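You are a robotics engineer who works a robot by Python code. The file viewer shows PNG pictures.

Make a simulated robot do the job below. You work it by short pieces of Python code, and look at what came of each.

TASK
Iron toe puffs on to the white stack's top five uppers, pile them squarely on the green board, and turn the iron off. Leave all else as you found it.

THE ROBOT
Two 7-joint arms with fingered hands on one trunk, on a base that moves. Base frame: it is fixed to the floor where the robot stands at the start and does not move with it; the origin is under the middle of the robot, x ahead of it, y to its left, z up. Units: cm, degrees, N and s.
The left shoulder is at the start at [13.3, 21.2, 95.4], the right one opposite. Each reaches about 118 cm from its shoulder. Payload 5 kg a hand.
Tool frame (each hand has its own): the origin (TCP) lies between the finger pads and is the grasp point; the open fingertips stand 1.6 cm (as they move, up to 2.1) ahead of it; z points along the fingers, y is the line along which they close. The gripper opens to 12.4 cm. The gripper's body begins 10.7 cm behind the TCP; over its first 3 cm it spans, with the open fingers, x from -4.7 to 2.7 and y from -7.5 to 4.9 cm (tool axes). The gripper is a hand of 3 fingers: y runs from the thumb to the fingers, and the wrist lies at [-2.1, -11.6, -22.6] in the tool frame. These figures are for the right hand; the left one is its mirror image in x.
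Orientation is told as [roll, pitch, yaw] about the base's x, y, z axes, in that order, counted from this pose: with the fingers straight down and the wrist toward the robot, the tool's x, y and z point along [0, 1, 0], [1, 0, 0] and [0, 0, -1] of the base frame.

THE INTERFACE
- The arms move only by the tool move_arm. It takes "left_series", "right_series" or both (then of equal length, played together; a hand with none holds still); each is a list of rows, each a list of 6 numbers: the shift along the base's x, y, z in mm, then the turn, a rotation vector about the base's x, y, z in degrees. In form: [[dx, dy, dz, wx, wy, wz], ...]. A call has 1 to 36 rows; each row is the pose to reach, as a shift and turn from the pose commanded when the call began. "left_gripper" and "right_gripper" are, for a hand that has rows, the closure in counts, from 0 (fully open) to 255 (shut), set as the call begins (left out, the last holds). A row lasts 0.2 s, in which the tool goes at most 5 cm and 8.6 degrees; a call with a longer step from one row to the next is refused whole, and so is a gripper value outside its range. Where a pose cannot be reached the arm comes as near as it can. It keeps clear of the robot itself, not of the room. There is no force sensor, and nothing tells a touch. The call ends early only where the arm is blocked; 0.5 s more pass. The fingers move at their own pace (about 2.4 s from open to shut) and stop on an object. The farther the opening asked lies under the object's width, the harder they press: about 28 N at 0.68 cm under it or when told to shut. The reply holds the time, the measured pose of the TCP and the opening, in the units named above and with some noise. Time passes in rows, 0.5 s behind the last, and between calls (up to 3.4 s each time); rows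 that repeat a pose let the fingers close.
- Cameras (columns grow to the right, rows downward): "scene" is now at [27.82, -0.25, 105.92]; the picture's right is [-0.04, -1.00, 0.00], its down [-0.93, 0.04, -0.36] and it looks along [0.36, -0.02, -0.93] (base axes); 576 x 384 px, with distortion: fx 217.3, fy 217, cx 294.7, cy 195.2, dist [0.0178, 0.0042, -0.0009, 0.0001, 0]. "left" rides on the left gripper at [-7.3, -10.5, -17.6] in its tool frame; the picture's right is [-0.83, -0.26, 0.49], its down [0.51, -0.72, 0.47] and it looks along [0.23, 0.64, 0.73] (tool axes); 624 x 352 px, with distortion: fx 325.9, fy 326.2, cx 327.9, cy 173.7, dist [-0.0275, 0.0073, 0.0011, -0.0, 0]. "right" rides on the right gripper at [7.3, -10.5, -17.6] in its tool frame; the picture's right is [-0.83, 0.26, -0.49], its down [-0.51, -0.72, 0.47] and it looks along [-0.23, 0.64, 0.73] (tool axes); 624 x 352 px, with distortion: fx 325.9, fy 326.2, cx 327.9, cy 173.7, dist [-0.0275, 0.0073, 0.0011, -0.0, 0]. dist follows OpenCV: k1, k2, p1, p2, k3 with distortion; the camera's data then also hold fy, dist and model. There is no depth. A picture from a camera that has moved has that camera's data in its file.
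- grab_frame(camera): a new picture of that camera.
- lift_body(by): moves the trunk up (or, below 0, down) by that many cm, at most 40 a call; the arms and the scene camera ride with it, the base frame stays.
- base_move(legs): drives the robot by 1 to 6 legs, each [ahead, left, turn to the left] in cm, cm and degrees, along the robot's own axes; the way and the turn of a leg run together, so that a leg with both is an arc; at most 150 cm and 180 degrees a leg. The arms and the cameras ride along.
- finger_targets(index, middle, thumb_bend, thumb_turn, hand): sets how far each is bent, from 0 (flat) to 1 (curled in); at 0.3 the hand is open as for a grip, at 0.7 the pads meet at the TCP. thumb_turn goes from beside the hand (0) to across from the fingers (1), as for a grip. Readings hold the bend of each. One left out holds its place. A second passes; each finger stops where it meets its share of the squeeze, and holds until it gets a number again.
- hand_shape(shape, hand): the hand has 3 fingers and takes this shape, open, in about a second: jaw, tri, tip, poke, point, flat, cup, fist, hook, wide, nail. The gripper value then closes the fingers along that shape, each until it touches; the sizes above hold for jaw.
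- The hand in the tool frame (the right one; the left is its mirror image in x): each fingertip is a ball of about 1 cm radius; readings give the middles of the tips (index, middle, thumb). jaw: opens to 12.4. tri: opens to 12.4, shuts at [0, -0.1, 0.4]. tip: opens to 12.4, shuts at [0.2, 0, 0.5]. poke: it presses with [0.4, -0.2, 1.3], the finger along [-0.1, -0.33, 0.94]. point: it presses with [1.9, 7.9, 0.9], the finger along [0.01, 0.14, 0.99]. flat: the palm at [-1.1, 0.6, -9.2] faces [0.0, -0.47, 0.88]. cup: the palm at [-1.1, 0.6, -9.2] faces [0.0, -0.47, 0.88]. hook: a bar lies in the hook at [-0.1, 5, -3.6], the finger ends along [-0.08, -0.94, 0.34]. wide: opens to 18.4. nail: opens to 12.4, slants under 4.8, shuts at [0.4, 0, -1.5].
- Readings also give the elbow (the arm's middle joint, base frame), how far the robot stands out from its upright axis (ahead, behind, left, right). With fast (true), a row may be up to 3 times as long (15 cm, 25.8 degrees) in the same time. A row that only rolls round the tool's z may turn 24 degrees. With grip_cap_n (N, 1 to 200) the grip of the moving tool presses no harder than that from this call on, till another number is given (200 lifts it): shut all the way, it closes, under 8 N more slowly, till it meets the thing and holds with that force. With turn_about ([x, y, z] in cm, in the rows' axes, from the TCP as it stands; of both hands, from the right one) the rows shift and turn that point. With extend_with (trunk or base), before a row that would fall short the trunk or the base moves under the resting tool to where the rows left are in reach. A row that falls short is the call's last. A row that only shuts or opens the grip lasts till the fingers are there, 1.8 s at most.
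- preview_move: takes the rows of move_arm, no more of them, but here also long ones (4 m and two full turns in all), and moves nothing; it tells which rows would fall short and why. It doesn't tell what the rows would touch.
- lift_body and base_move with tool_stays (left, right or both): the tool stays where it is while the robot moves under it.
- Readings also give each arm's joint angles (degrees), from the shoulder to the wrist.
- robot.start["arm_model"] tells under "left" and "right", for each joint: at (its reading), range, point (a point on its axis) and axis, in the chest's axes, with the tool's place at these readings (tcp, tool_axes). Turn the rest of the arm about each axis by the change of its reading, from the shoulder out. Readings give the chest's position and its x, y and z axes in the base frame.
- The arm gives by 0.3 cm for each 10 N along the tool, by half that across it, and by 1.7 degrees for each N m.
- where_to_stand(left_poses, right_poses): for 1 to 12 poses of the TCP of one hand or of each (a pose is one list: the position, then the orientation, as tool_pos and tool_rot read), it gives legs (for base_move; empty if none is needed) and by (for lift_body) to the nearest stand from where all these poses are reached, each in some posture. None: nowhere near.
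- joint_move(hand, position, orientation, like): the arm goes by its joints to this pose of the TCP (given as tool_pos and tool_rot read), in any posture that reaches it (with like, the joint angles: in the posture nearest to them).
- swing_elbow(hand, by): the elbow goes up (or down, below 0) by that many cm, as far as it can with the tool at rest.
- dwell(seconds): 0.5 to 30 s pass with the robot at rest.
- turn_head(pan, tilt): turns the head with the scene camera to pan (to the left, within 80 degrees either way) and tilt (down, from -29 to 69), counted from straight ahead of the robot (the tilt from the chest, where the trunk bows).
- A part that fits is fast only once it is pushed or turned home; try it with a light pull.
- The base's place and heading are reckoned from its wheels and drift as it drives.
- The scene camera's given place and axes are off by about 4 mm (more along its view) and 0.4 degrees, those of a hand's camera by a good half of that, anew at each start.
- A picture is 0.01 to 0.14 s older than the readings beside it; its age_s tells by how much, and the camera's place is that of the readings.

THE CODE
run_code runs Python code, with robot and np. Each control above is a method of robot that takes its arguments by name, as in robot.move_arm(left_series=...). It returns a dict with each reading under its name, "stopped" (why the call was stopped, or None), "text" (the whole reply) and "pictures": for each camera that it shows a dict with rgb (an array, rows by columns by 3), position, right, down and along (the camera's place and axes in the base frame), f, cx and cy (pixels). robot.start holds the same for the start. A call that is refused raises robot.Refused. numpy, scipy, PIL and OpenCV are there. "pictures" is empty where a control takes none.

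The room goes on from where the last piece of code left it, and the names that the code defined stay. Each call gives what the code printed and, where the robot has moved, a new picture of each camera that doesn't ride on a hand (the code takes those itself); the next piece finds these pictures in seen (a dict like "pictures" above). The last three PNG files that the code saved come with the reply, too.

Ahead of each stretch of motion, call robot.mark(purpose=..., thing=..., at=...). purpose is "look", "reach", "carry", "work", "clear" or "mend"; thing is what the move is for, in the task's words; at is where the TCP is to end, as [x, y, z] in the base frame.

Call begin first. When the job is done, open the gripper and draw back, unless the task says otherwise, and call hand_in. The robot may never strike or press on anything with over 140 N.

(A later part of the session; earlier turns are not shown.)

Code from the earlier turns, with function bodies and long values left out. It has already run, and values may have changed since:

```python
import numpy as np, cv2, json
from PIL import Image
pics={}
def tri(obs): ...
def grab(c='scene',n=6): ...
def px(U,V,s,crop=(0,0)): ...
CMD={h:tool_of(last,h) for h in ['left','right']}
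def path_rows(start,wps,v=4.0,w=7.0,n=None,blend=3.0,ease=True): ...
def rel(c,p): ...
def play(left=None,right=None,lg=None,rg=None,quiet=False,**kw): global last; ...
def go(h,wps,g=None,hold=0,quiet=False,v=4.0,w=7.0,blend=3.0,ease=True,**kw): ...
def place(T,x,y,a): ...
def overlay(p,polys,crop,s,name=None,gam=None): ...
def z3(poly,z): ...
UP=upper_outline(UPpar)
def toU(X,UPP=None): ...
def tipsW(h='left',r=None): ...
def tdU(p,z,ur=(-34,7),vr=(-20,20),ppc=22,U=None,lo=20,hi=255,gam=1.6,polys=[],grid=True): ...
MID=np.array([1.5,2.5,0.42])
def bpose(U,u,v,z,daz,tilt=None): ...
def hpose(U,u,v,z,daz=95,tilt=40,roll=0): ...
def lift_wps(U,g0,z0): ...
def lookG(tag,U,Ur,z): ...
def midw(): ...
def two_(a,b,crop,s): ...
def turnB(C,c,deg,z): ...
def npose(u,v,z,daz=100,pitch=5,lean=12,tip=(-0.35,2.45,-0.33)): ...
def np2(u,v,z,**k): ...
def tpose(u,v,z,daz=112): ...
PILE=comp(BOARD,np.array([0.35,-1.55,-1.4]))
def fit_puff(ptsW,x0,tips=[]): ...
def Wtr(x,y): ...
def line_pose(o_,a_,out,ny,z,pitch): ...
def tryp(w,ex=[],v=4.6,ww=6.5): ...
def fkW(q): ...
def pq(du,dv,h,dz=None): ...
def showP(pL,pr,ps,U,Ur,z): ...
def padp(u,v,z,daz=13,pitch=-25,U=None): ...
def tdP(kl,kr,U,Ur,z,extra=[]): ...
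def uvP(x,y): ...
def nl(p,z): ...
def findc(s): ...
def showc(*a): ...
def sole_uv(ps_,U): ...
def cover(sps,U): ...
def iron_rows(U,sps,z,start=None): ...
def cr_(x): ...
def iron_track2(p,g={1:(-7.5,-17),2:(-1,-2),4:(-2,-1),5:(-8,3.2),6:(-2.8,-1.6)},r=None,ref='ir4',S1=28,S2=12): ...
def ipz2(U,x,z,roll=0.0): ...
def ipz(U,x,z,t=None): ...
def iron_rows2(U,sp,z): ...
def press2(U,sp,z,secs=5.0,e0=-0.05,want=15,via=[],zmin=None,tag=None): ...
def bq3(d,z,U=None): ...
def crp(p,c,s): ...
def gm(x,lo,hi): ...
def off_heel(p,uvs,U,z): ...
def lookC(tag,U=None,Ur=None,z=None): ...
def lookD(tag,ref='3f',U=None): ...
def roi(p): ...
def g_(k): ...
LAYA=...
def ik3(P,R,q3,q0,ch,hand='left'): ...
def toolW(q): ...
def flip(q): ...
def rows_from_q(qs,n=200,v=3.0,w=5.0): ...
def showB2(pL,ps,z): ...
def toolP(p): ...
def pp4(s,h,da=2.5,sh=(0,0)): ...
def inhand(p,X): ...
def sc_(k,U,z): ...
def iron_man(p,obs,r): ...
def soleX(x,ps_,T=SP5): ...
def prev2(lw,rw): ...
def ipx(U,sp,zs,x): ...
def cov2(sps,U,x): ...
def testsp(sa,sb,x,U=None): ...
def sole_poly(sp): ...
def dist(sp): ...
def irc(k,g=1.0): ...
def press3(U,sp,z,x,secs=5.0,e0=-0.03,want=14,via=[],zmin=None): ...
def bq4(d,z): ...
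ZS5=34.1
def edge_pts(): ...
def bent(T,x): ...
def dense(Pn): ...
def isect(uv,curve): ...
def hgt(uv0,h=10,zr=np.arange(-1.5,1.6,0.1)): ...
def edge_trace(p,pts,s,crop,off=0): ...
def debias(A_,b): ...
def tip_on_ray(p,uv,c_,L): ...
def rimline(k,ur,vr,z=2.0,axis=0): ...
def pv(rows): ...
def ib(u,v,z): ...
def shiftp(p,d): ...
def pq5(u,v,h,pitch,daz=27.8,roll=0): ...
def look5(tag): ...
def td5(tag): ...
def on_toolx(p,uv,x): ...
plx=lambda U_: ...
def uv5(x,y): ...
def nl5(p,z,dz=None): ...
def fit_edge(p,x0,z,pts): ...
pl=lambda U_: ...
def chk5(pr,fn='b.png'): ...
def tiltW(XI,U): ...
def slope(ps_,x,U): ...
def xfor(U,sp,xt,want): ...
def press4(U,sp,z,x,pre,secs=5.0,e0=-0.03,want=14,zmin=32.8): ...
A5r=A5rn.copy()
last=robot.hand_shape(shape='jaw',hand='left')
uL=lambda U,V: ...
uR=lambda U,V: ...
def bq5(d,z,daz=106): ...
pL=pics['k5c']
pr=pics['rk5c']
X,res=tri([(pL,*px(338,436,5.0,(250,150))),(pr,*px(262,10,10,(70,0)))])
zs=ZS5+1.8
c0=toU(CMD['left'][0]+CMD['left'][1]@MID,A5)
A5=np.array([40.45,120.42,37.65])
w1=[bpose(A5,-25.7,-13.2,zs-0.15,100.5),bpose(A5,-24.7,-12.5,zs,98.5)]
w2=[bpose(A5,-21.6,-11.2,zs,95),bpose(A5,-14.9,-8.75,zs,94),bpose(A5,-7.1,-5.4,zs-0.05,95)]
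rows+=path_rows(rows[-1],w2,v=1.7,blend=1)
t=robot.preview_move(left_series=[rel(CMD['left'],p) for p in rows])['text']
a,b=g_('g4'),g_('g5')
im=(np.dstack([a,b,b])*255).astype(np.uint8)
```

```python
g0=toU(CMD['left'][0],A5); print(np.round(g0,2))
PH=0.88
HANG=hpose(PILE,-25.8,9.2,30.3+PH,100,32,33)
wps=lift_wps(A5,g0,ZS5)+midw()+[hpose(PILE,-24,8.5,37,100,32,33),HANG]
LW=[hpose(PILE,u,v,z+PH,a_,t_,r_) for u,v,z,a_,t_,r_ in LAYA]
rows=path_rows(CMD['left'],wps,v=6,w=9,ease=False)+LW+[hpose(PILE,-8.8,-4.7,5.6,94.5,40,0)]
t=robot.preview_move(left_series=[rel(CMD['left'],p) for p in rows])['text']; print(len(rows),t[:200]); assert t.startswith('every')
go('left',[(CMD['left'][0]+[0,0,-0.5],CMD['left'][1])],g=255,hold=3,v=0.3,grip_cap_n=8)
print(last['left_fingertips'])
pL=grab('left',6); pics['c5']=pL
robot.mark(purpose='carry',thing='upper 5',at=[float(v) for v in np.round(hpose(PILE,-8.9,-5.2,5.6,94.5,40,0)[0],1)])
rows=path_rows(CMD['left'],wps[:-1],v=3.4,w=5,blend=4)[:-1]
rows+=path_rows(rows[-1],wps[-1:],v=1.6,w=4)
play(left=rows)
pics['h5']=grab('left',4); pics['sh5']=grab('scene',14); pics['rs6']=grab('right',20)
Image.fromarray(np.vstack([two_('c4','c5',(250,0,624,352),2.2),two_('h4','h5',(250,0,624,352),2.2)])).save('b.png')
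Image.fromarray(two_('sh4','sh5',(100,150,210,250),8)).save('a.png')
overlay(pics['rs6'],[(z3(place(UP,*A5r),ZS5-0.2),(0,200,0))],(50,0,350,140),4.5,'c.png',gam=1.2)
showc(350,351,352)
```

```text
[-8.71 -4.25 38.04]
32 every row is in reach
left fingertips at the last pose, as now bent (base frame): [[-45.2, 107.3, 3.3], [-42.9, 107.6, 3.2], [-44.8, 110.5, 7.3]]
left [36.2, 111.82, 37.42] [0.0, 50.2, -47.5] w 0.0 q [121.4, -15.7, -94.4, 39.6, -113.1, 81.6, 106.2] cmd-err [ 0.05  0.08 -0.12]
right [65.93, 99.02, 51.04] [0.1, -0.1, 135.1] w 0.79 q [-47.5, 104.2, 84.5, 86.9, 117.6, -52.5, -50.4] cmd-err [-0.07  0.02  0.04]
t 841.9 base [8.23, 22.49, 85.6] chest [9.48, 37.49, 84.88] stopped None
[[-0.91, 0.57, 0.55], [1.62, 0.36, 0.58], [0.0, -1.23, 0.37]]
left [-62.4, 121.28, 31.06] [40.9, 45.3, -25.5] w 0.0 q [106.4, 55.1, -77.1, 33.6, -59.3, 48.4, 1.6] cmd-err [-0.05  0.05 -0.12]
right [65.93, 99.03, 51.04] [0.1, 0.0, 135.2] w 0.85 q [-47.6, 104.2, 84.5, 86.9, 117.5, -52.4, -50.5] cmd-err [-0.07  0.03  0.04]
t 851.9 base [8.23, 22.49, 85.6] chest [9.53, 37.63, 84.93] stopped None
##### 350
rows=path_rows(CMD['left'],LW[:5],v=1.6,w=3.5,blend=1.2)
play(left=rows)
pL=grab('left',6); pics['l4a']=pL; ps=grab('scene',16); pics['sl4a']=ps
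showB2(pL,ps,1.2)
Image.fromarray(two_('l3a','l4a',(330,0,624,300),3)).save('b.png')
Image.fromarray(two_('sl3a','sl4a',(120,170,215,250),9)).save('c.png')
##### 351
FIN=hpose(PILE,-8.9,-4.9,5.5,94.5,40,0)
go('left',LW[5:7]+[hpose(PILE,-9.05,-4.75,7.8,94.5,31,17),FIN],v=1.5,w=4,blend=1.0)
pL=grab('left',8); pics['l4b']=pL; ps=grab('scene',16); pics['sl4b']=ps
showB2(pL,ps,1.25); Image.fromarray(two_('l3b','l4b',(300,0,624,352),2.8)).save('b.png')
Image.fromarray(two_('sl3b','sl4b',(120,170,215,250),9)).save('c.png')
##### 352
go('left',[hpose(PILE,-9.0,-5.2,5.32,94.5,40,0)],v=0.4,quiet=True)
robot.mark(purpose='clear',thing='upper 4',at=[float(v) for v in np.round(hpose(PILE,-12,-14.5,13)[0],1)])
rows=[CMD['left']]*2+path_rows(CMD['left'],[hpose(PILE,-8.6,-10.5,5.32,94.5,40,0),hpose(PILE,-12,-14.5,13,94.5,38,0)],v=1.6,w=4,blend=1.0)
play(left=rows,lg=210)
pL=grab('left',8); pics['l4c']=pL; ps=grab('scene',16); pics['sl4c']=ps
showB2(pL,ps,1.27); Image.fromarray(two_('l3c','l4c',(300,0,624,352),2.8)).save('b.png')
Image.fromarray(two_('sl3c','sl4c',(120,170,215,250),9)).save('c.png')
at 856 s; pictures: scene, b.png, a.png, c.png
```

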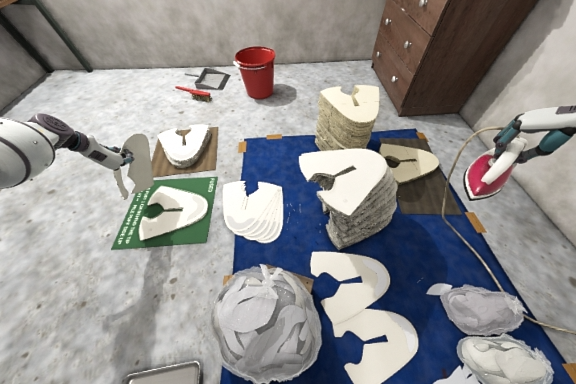

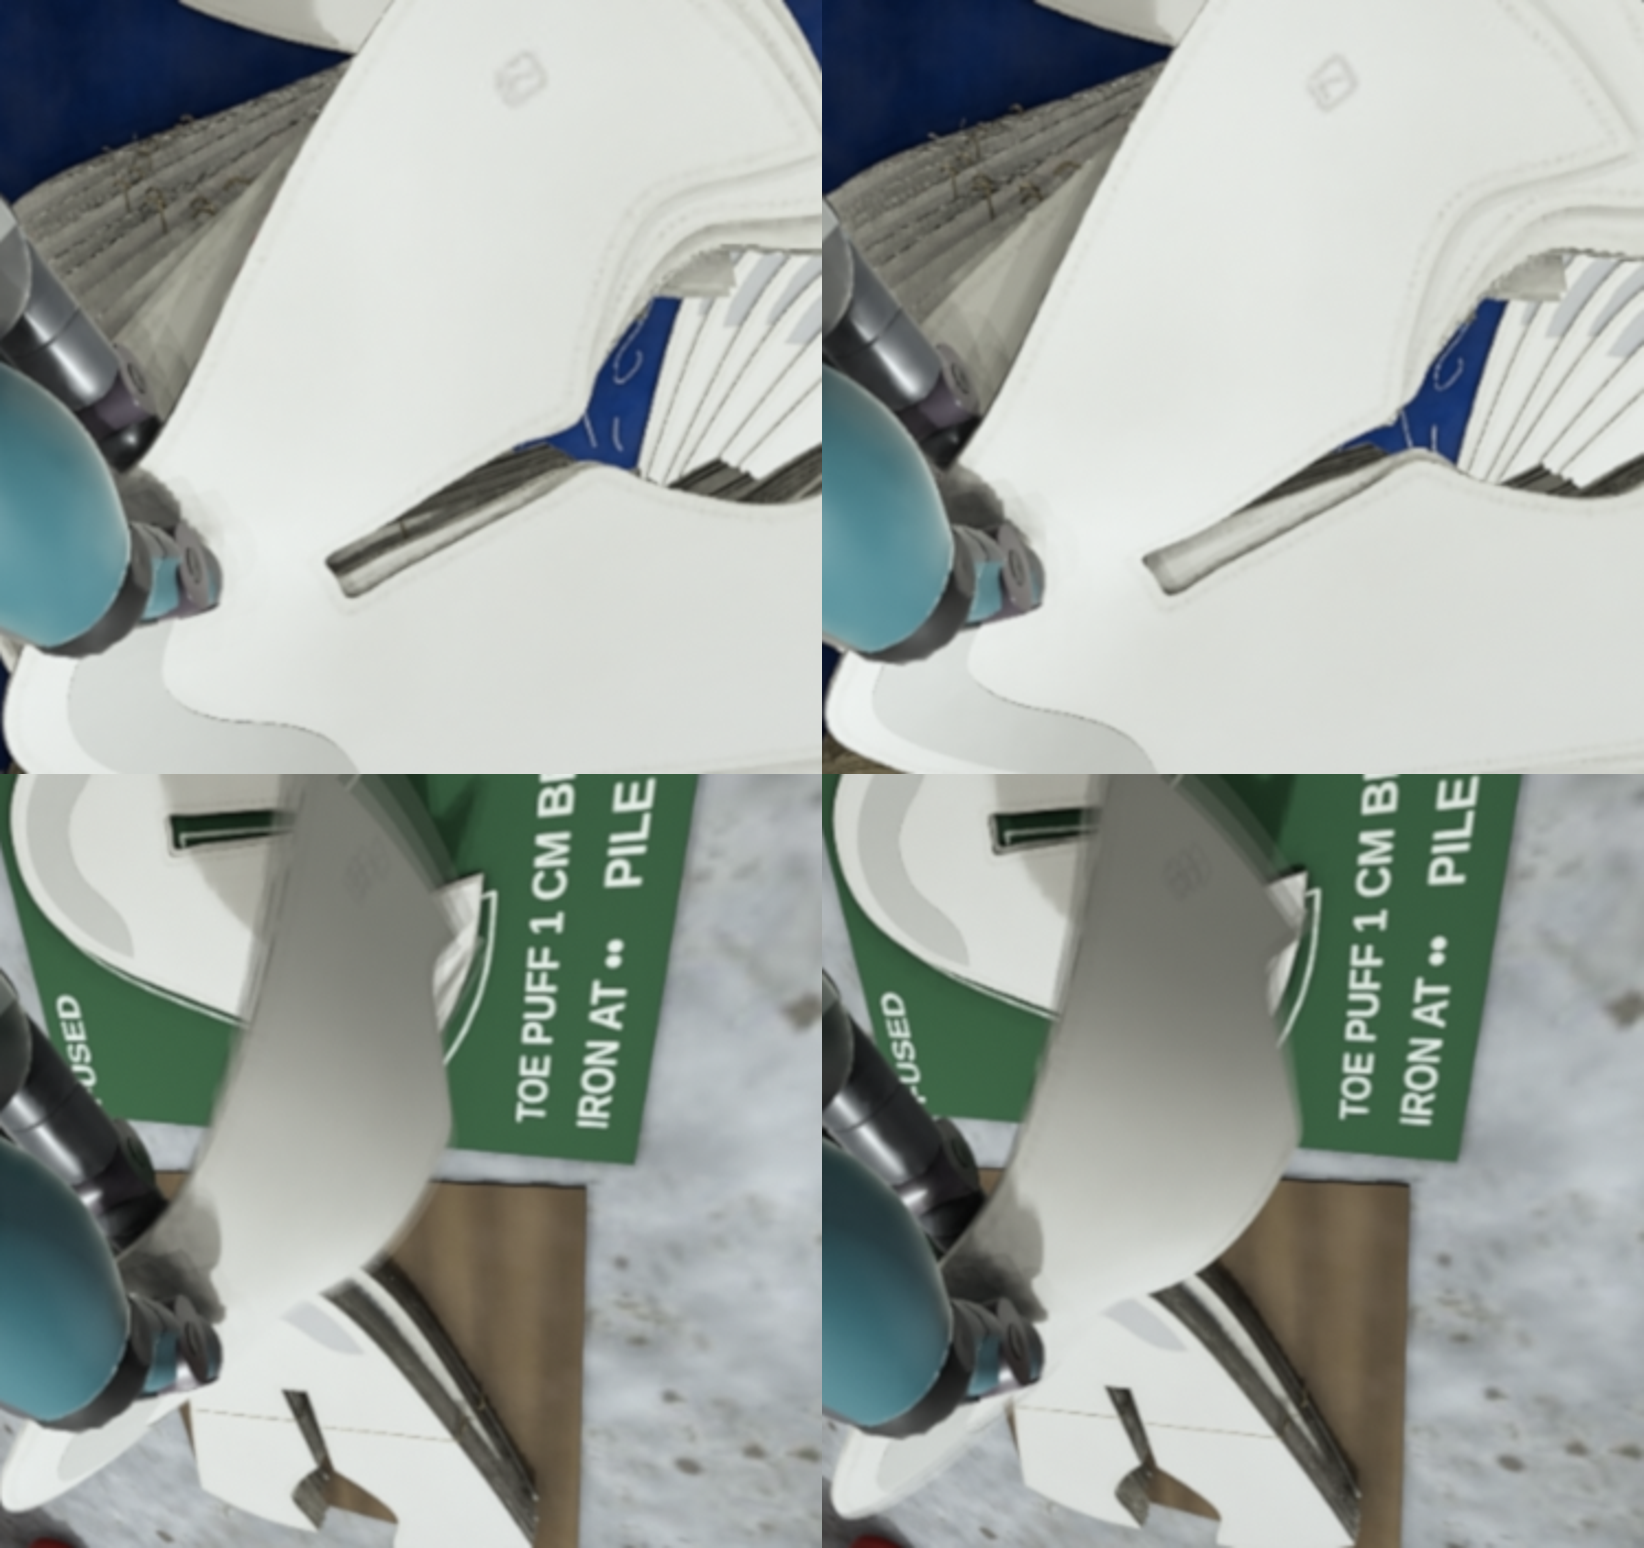

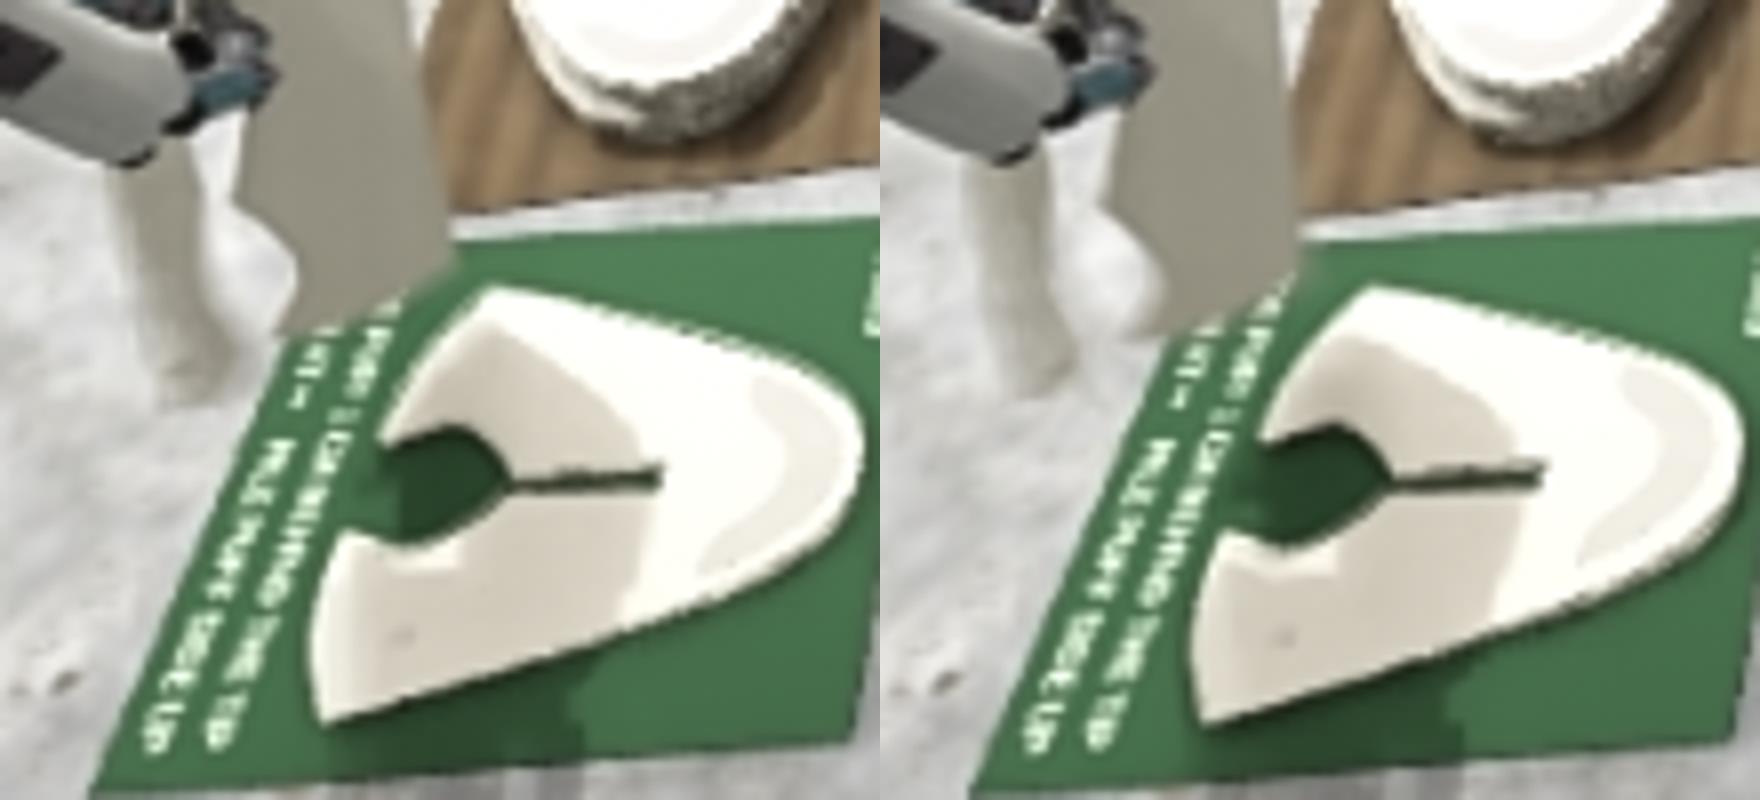

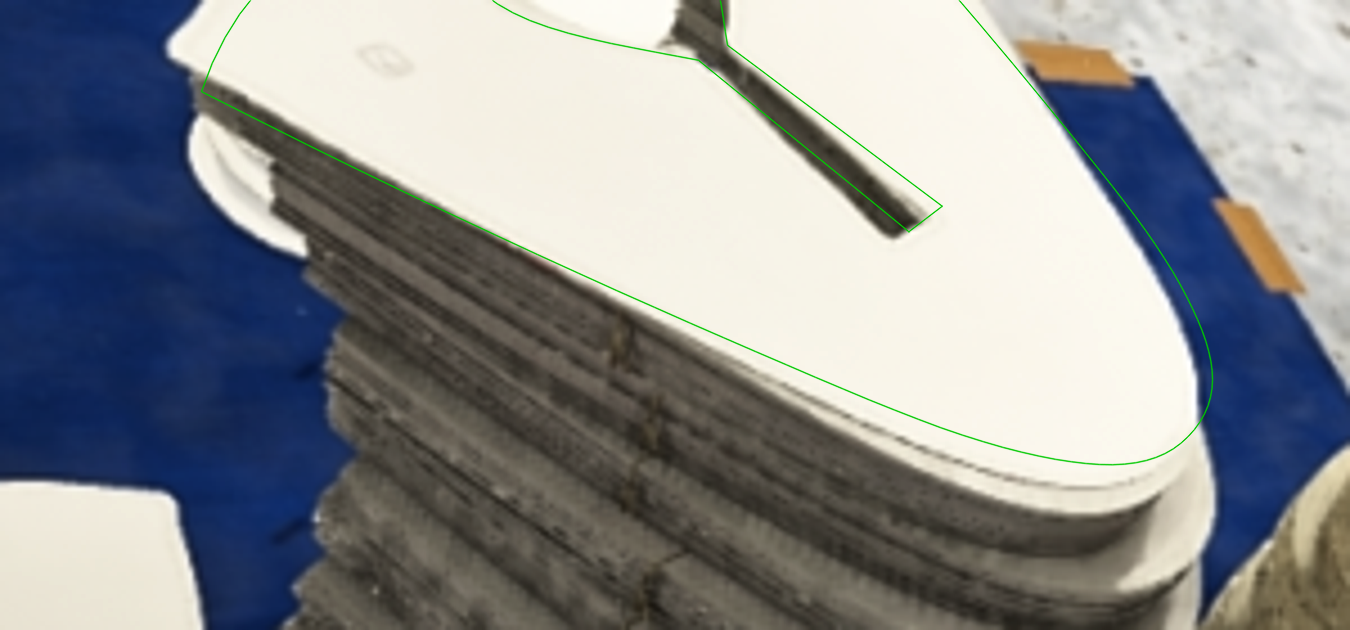

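```python
fr=[grab('left',1)['rgb'] for i in range(4)]
for f in fr:
    g=cv2.GaussianBlur(f.astype(float).mean(2),(0,0),1); row=g[60,370:500]; print(round(g.mean(),1),370+np.argmax(np.abs(np.diff(row[:45]))),430+np.argmax(np.abs(np.diff(row[60:]))))
rows=path_rows(CMD['left'],LW[:5],v=1.6,w=3.5,blend=1.2)
play(left=rows)
pL=grab('left',6); pics['l5a']=pL; ps=grab('scene',16); pics['sl5a']=ps
showB2(pL,ps,1.4)
Image.fromarray(two_('l4a','l5a',(330,0,624,300),3)).save('b.png')
Image.fromarray(two_('sl4a','sl5a',(120,170,215,250),9)).save('c.png')
```

```text
131.0 370 476
139.7 370 476
118.8 370 476
128.6 370 476
left [-51.74, 108.93, 17.25] [71.9, 38.5, 0.1] w 0.0 q [62.5, 59.1, -44.4, 61.4, -21.7, 20.1, -35.6] cmd-err [-0.01  0.25 -0.03]
right [65.93, 99.02, 51.04] [0.1, -0.1, 135.1] w 0.81 q [-47.6, 104.2, 84.5, 86.9, 117.6, -52.5, -50.5] cmd-err [-0.07  0.02  0.04]
t 861.5 base [8.23, 22.49, 85.6] chest [9.54, 37.63, 84.9] stopped None
at 862 s; pictures: scene, a.png, b.png, c.png
```

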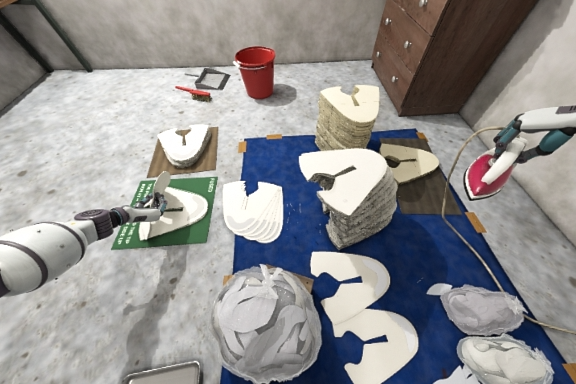

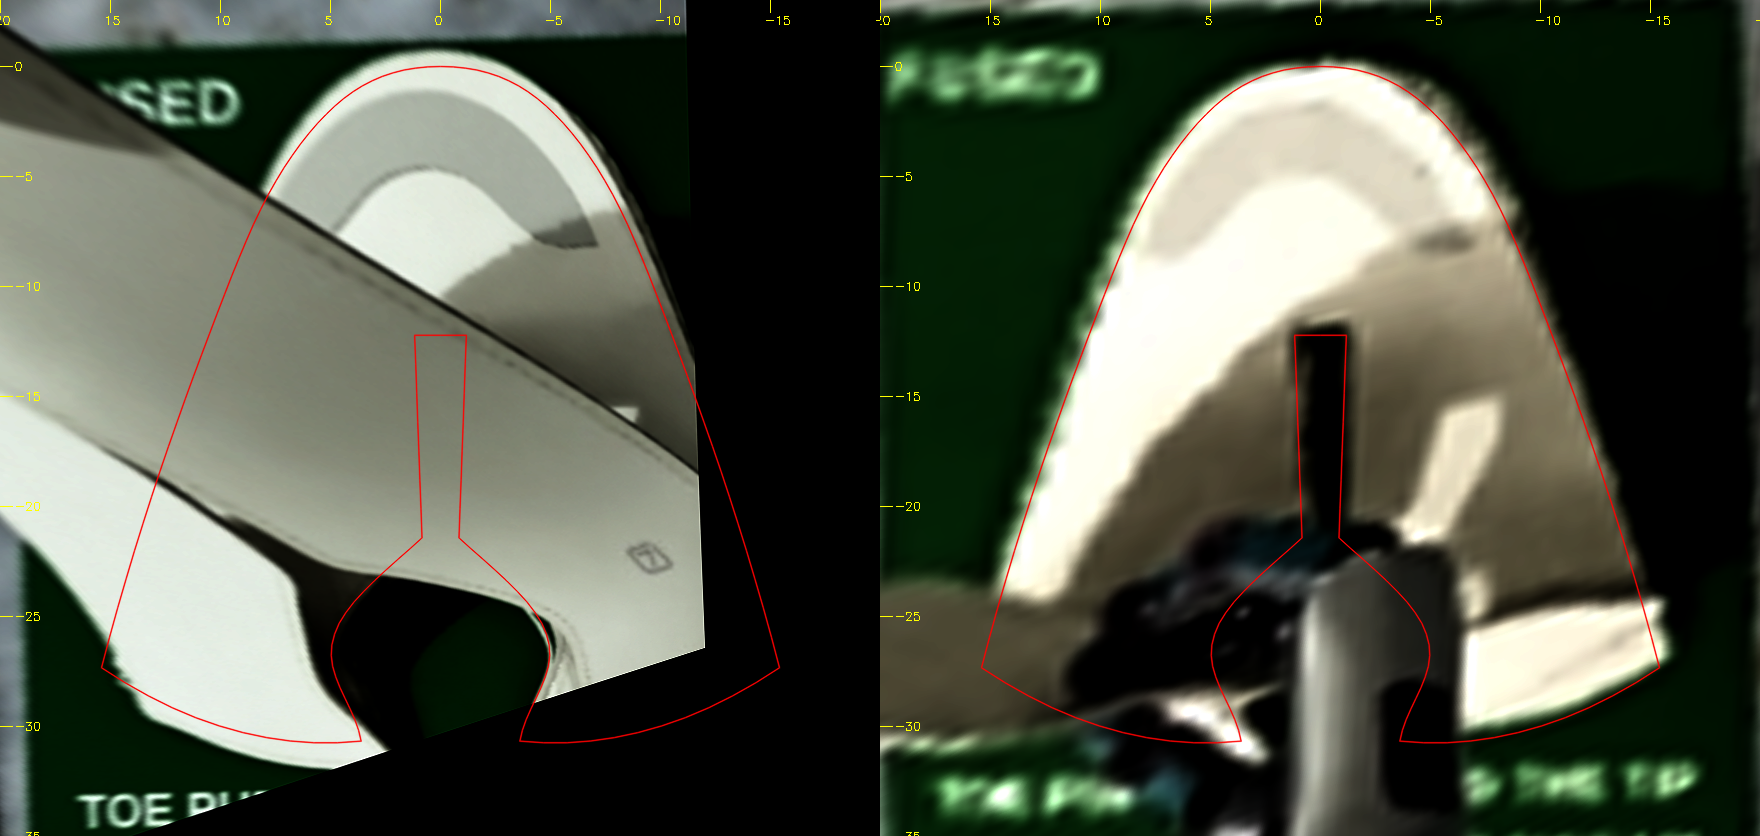

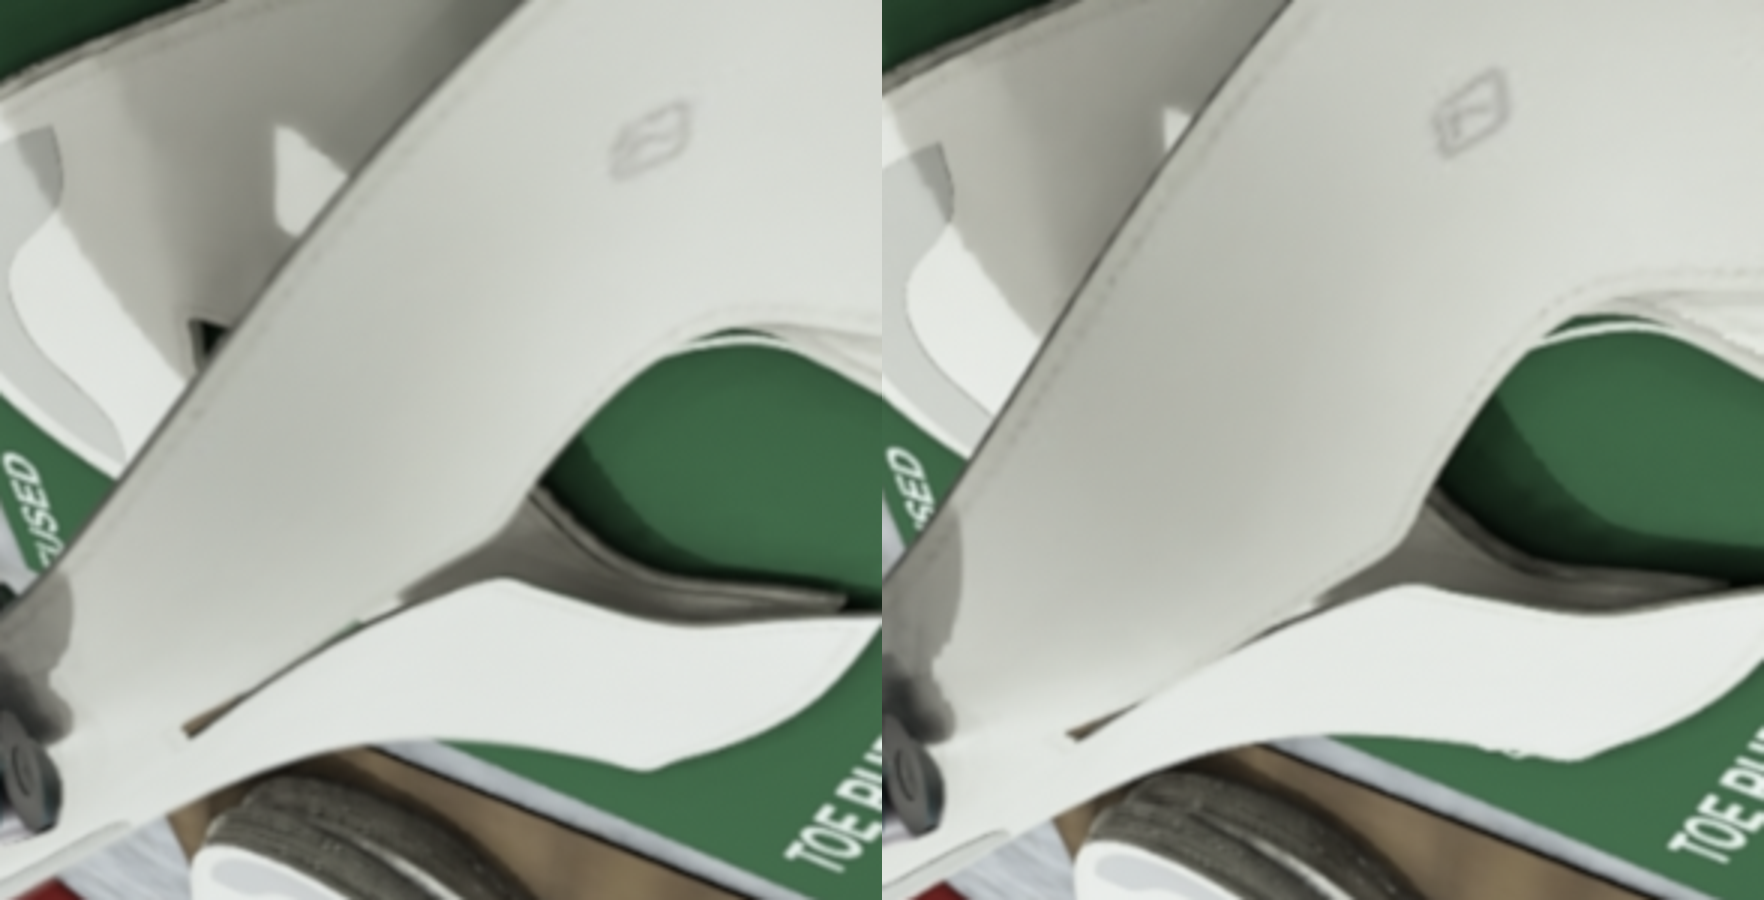

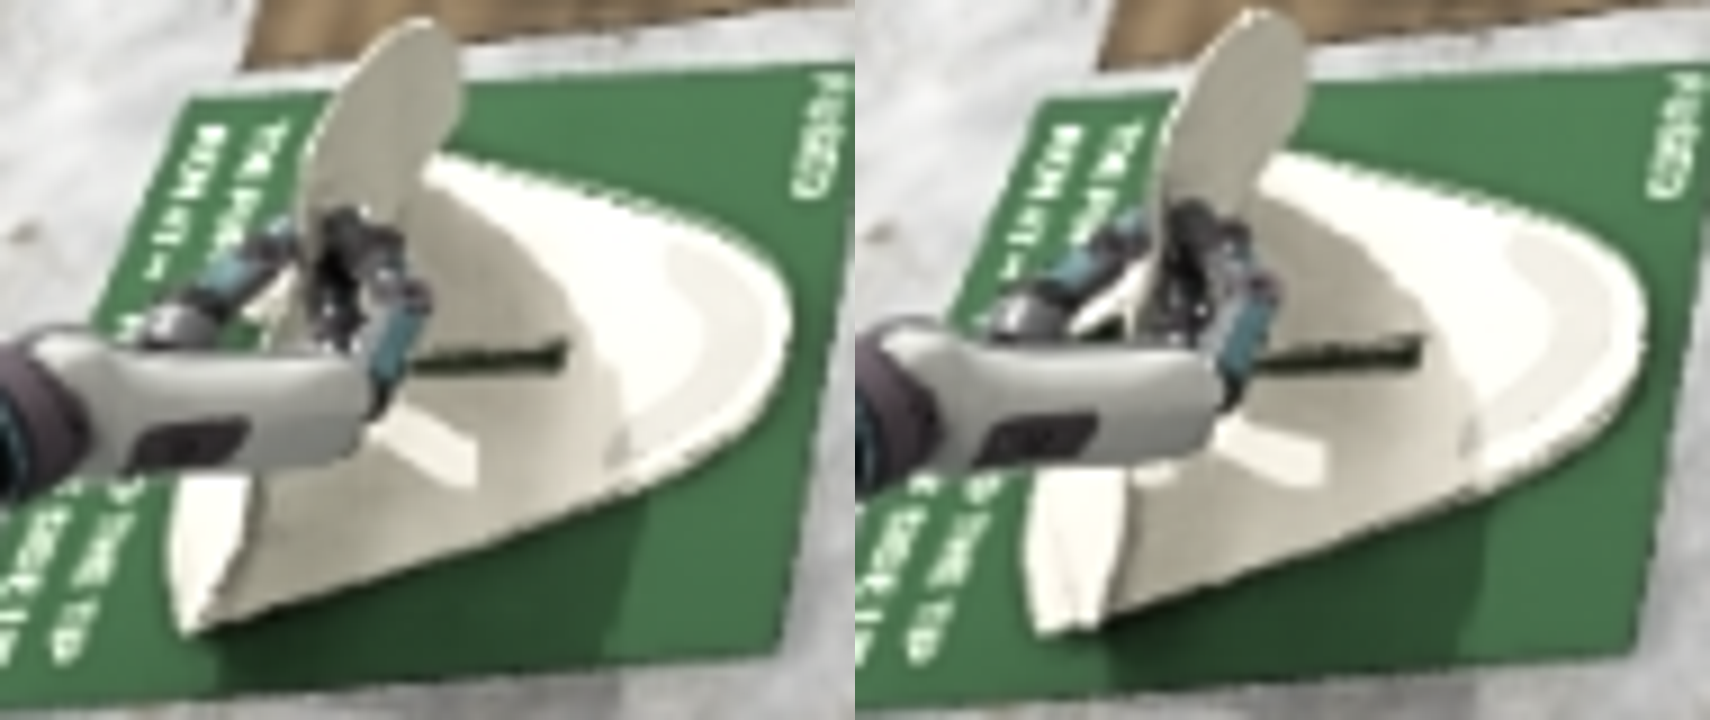

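```python
FIN=hpose(PILE,-8.9,-4.9,5.72,94.5,40,0)
go('left',LW[5:7]+[hpose(PILE,-9.15,-4.75,8.0,94.5,31,17),FIN],v=1.4,w=4,blend=1.0)
pL=grab('left',8); pics['l5b']=pL; ps=grab('scene',16); pics['sl5b']=ps
showB2(pL,ps,1.45); Image.fromarray(two_('l4b','l5b',(300,0,624,352),2.8)).save('b.png')
Image.fromarray(two_('sl4b','sl5b',(120,170,215,250),9)).save('c.png')
```

```text
left [-44.71, 108.32, 5.69] [0.1, 50.2, -81.6] w 0.0 q [115.4, 42.1, -141.8, 54.3, -61.0, 15.3, 18.5] cmd-err [-0.12  0.09 -0.03]
right [65.93, 99.02, 51.07] [0.1, -0.1, 135.1] w 0.8 q [-47.6, 104.3, 84.5, 86.8, 117.6, -52.4, -50.5] cmd-err [-0.07  0.02  0.07]
t 865.8 base [8.23, 22.48, 85.6] chest [9.53, 37.59, 84.94] stopped None
at 866 s; pictures: scene, a.png, b.png, c.png
```

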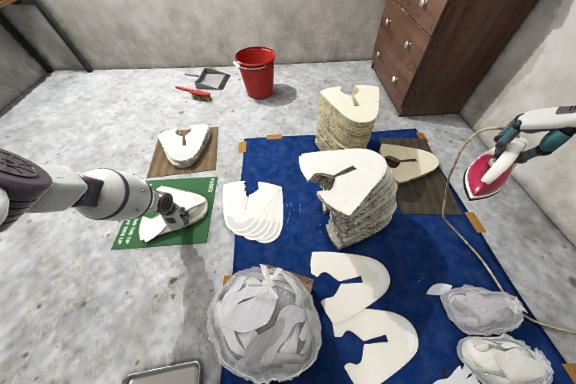

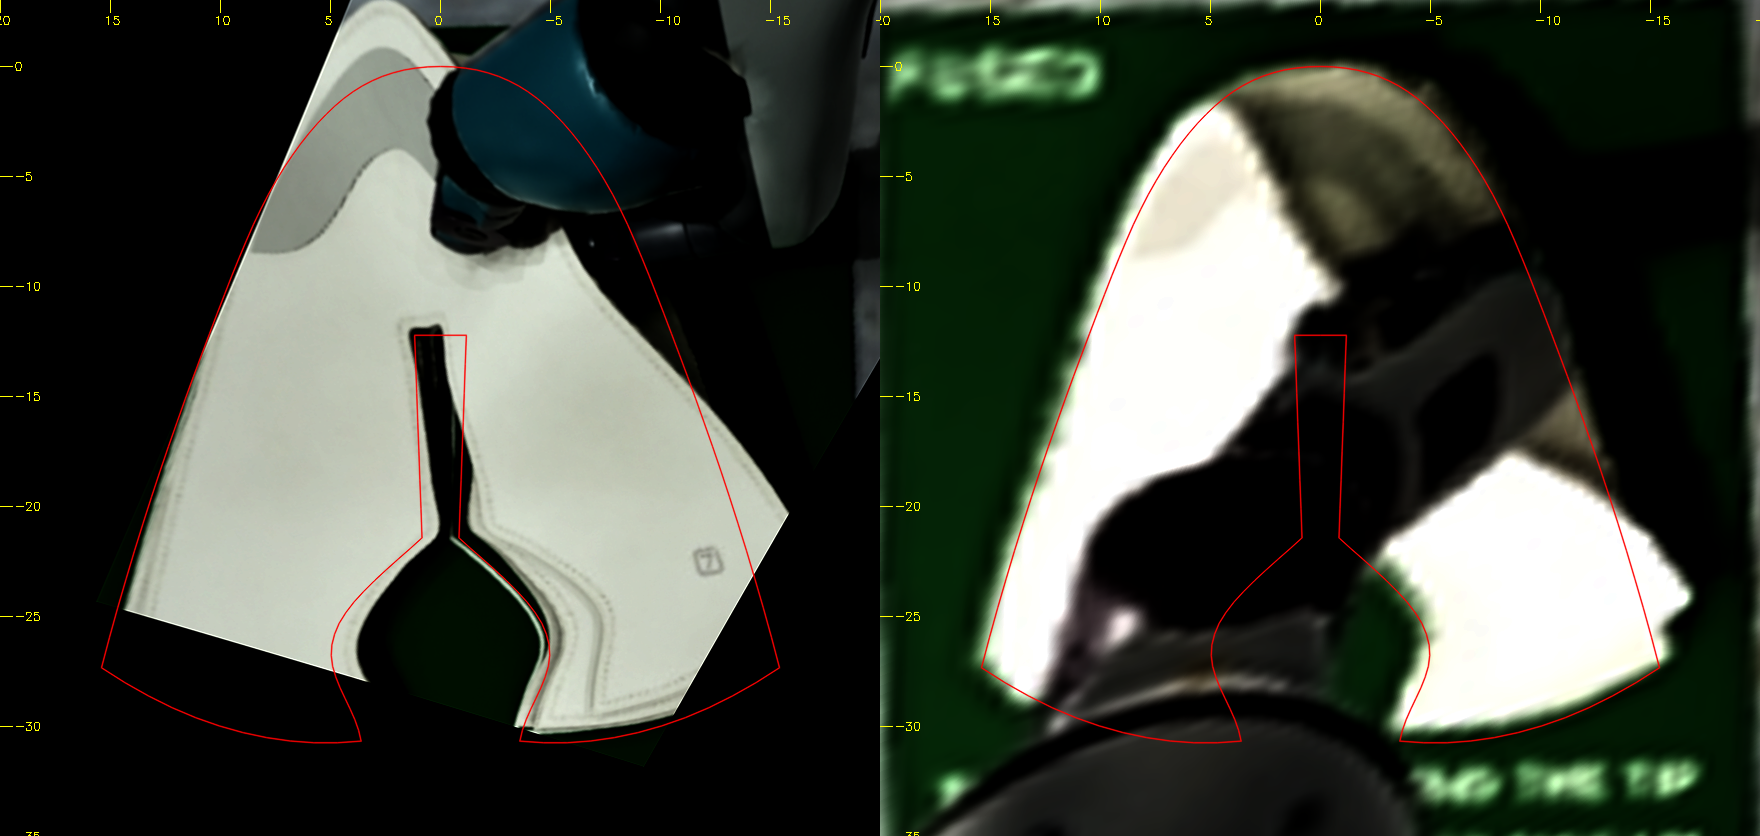

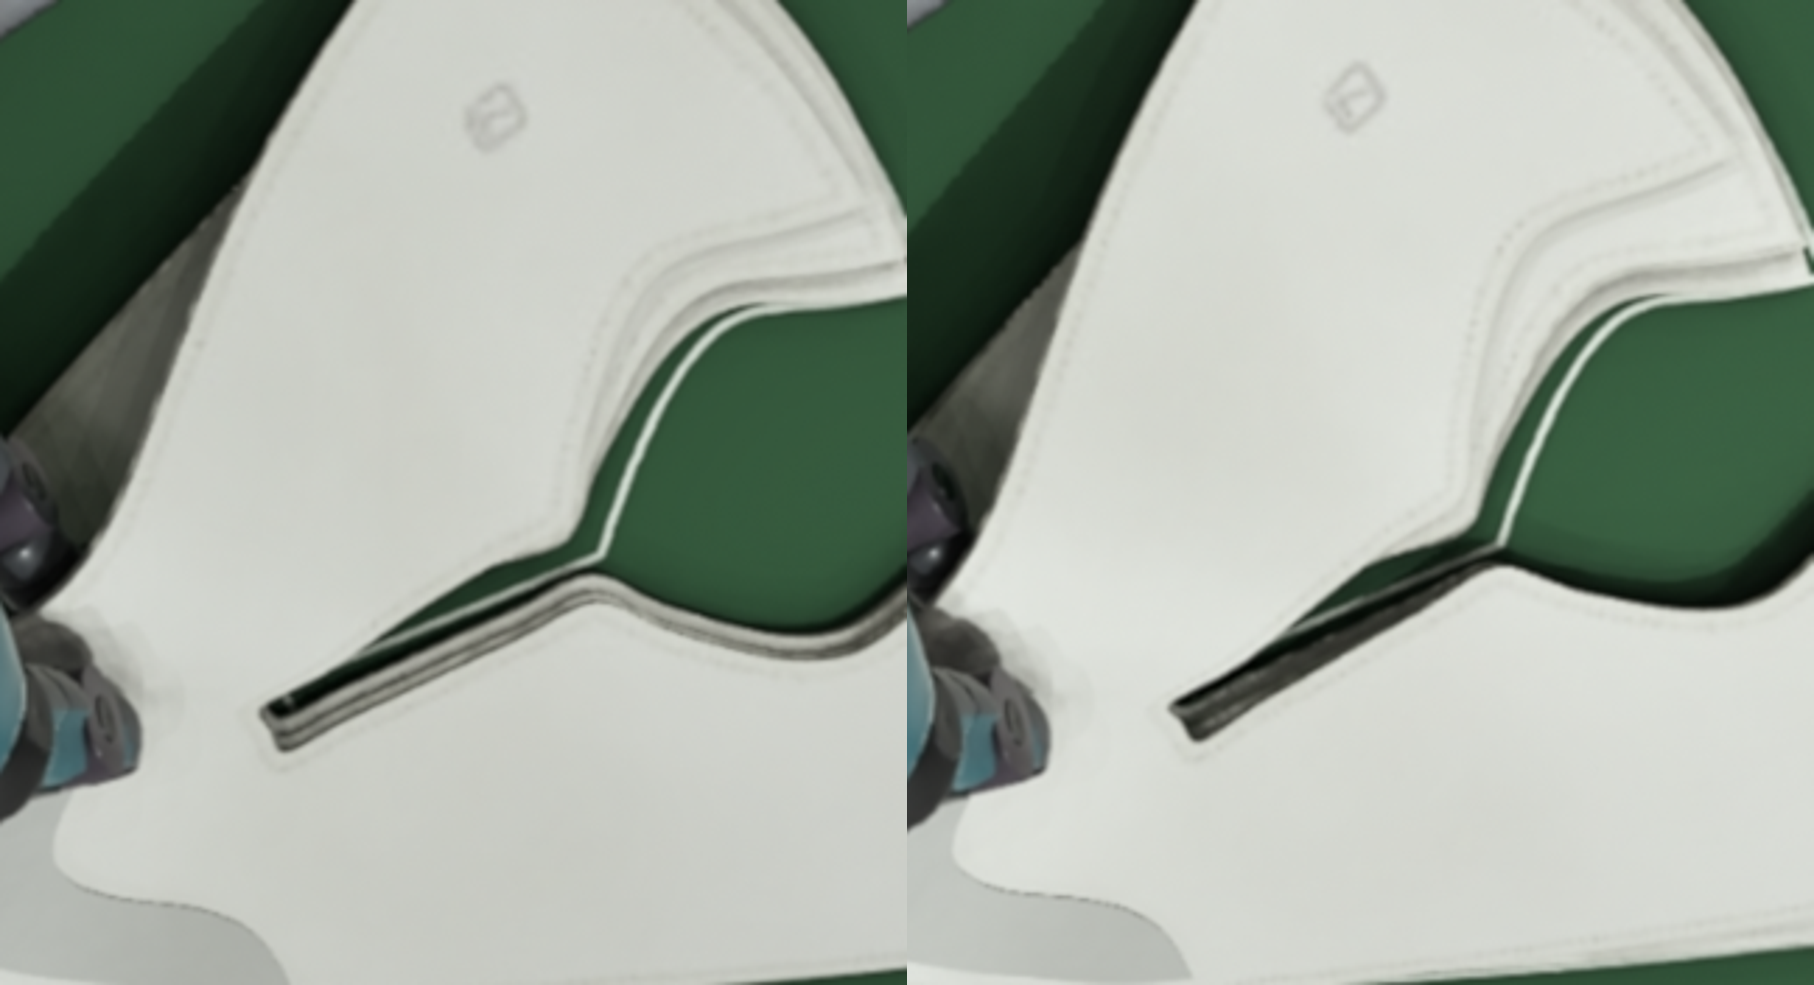

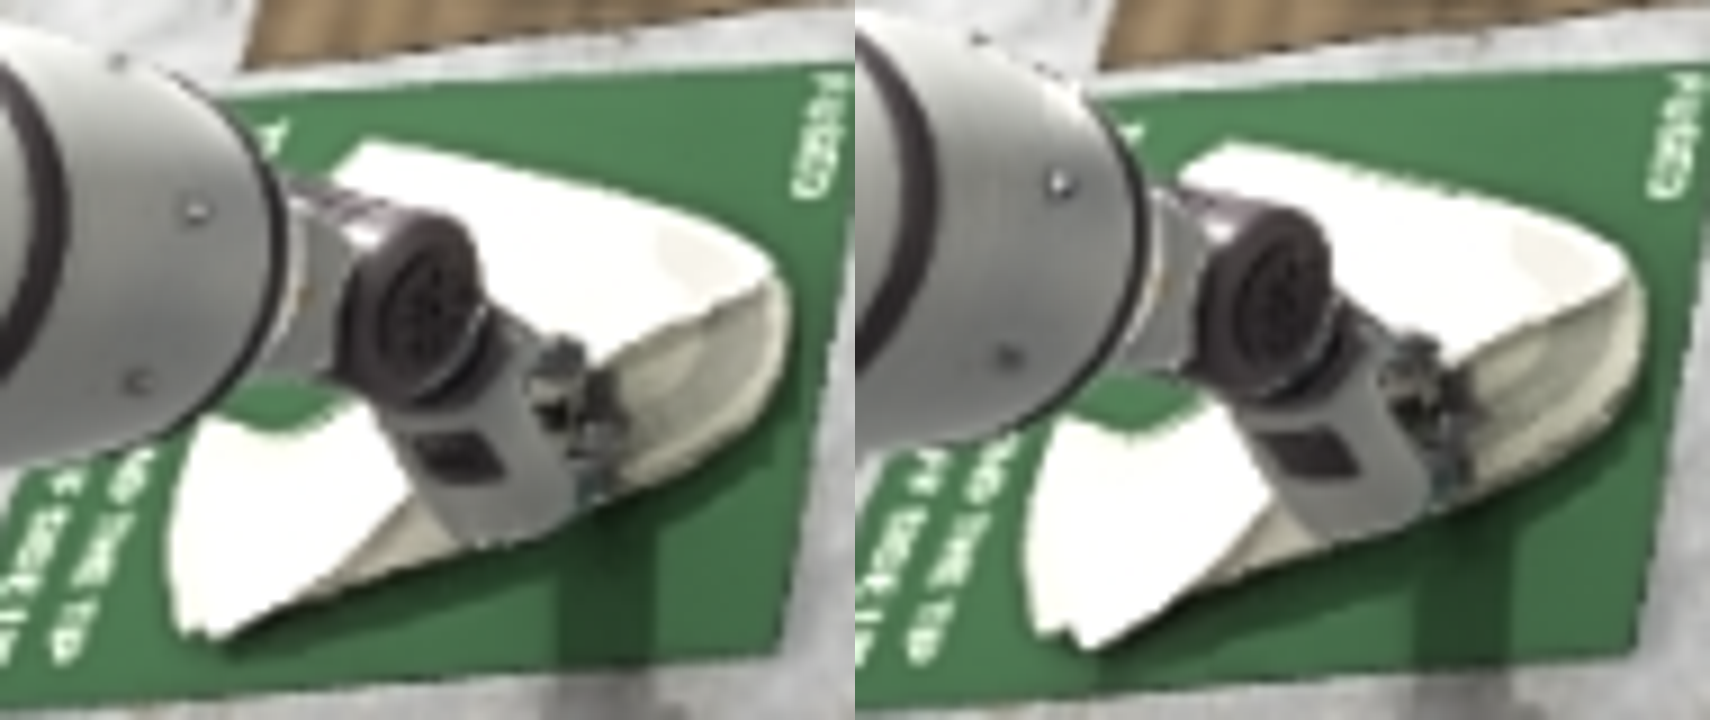

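```python
ol=[(place(UP,*PILE),(255,0,0))]
Image.fromarray(np.hstack([tdU(pics[k],z,ur=(-33,2),vr=(-17,16),ppc=28,U=PILE,polys=ol,lo=60,hi=230,gam=1.3) for k,z in (('l4b',1.25),('l5b',1.45))])).save('a.png')
Image.fromarray(np.hstack([tdU(pics[k],z,ur=(-33,2),vr=(-17,16),ppc=28,U=PILE,polys=ol,lo=60,hi=230,gam=1.3) for k,z in (('l4c',1.27),('l3b',1.05))])).save('b.png')
```

```text
at 866 s; pictures: a.png, b.png
```

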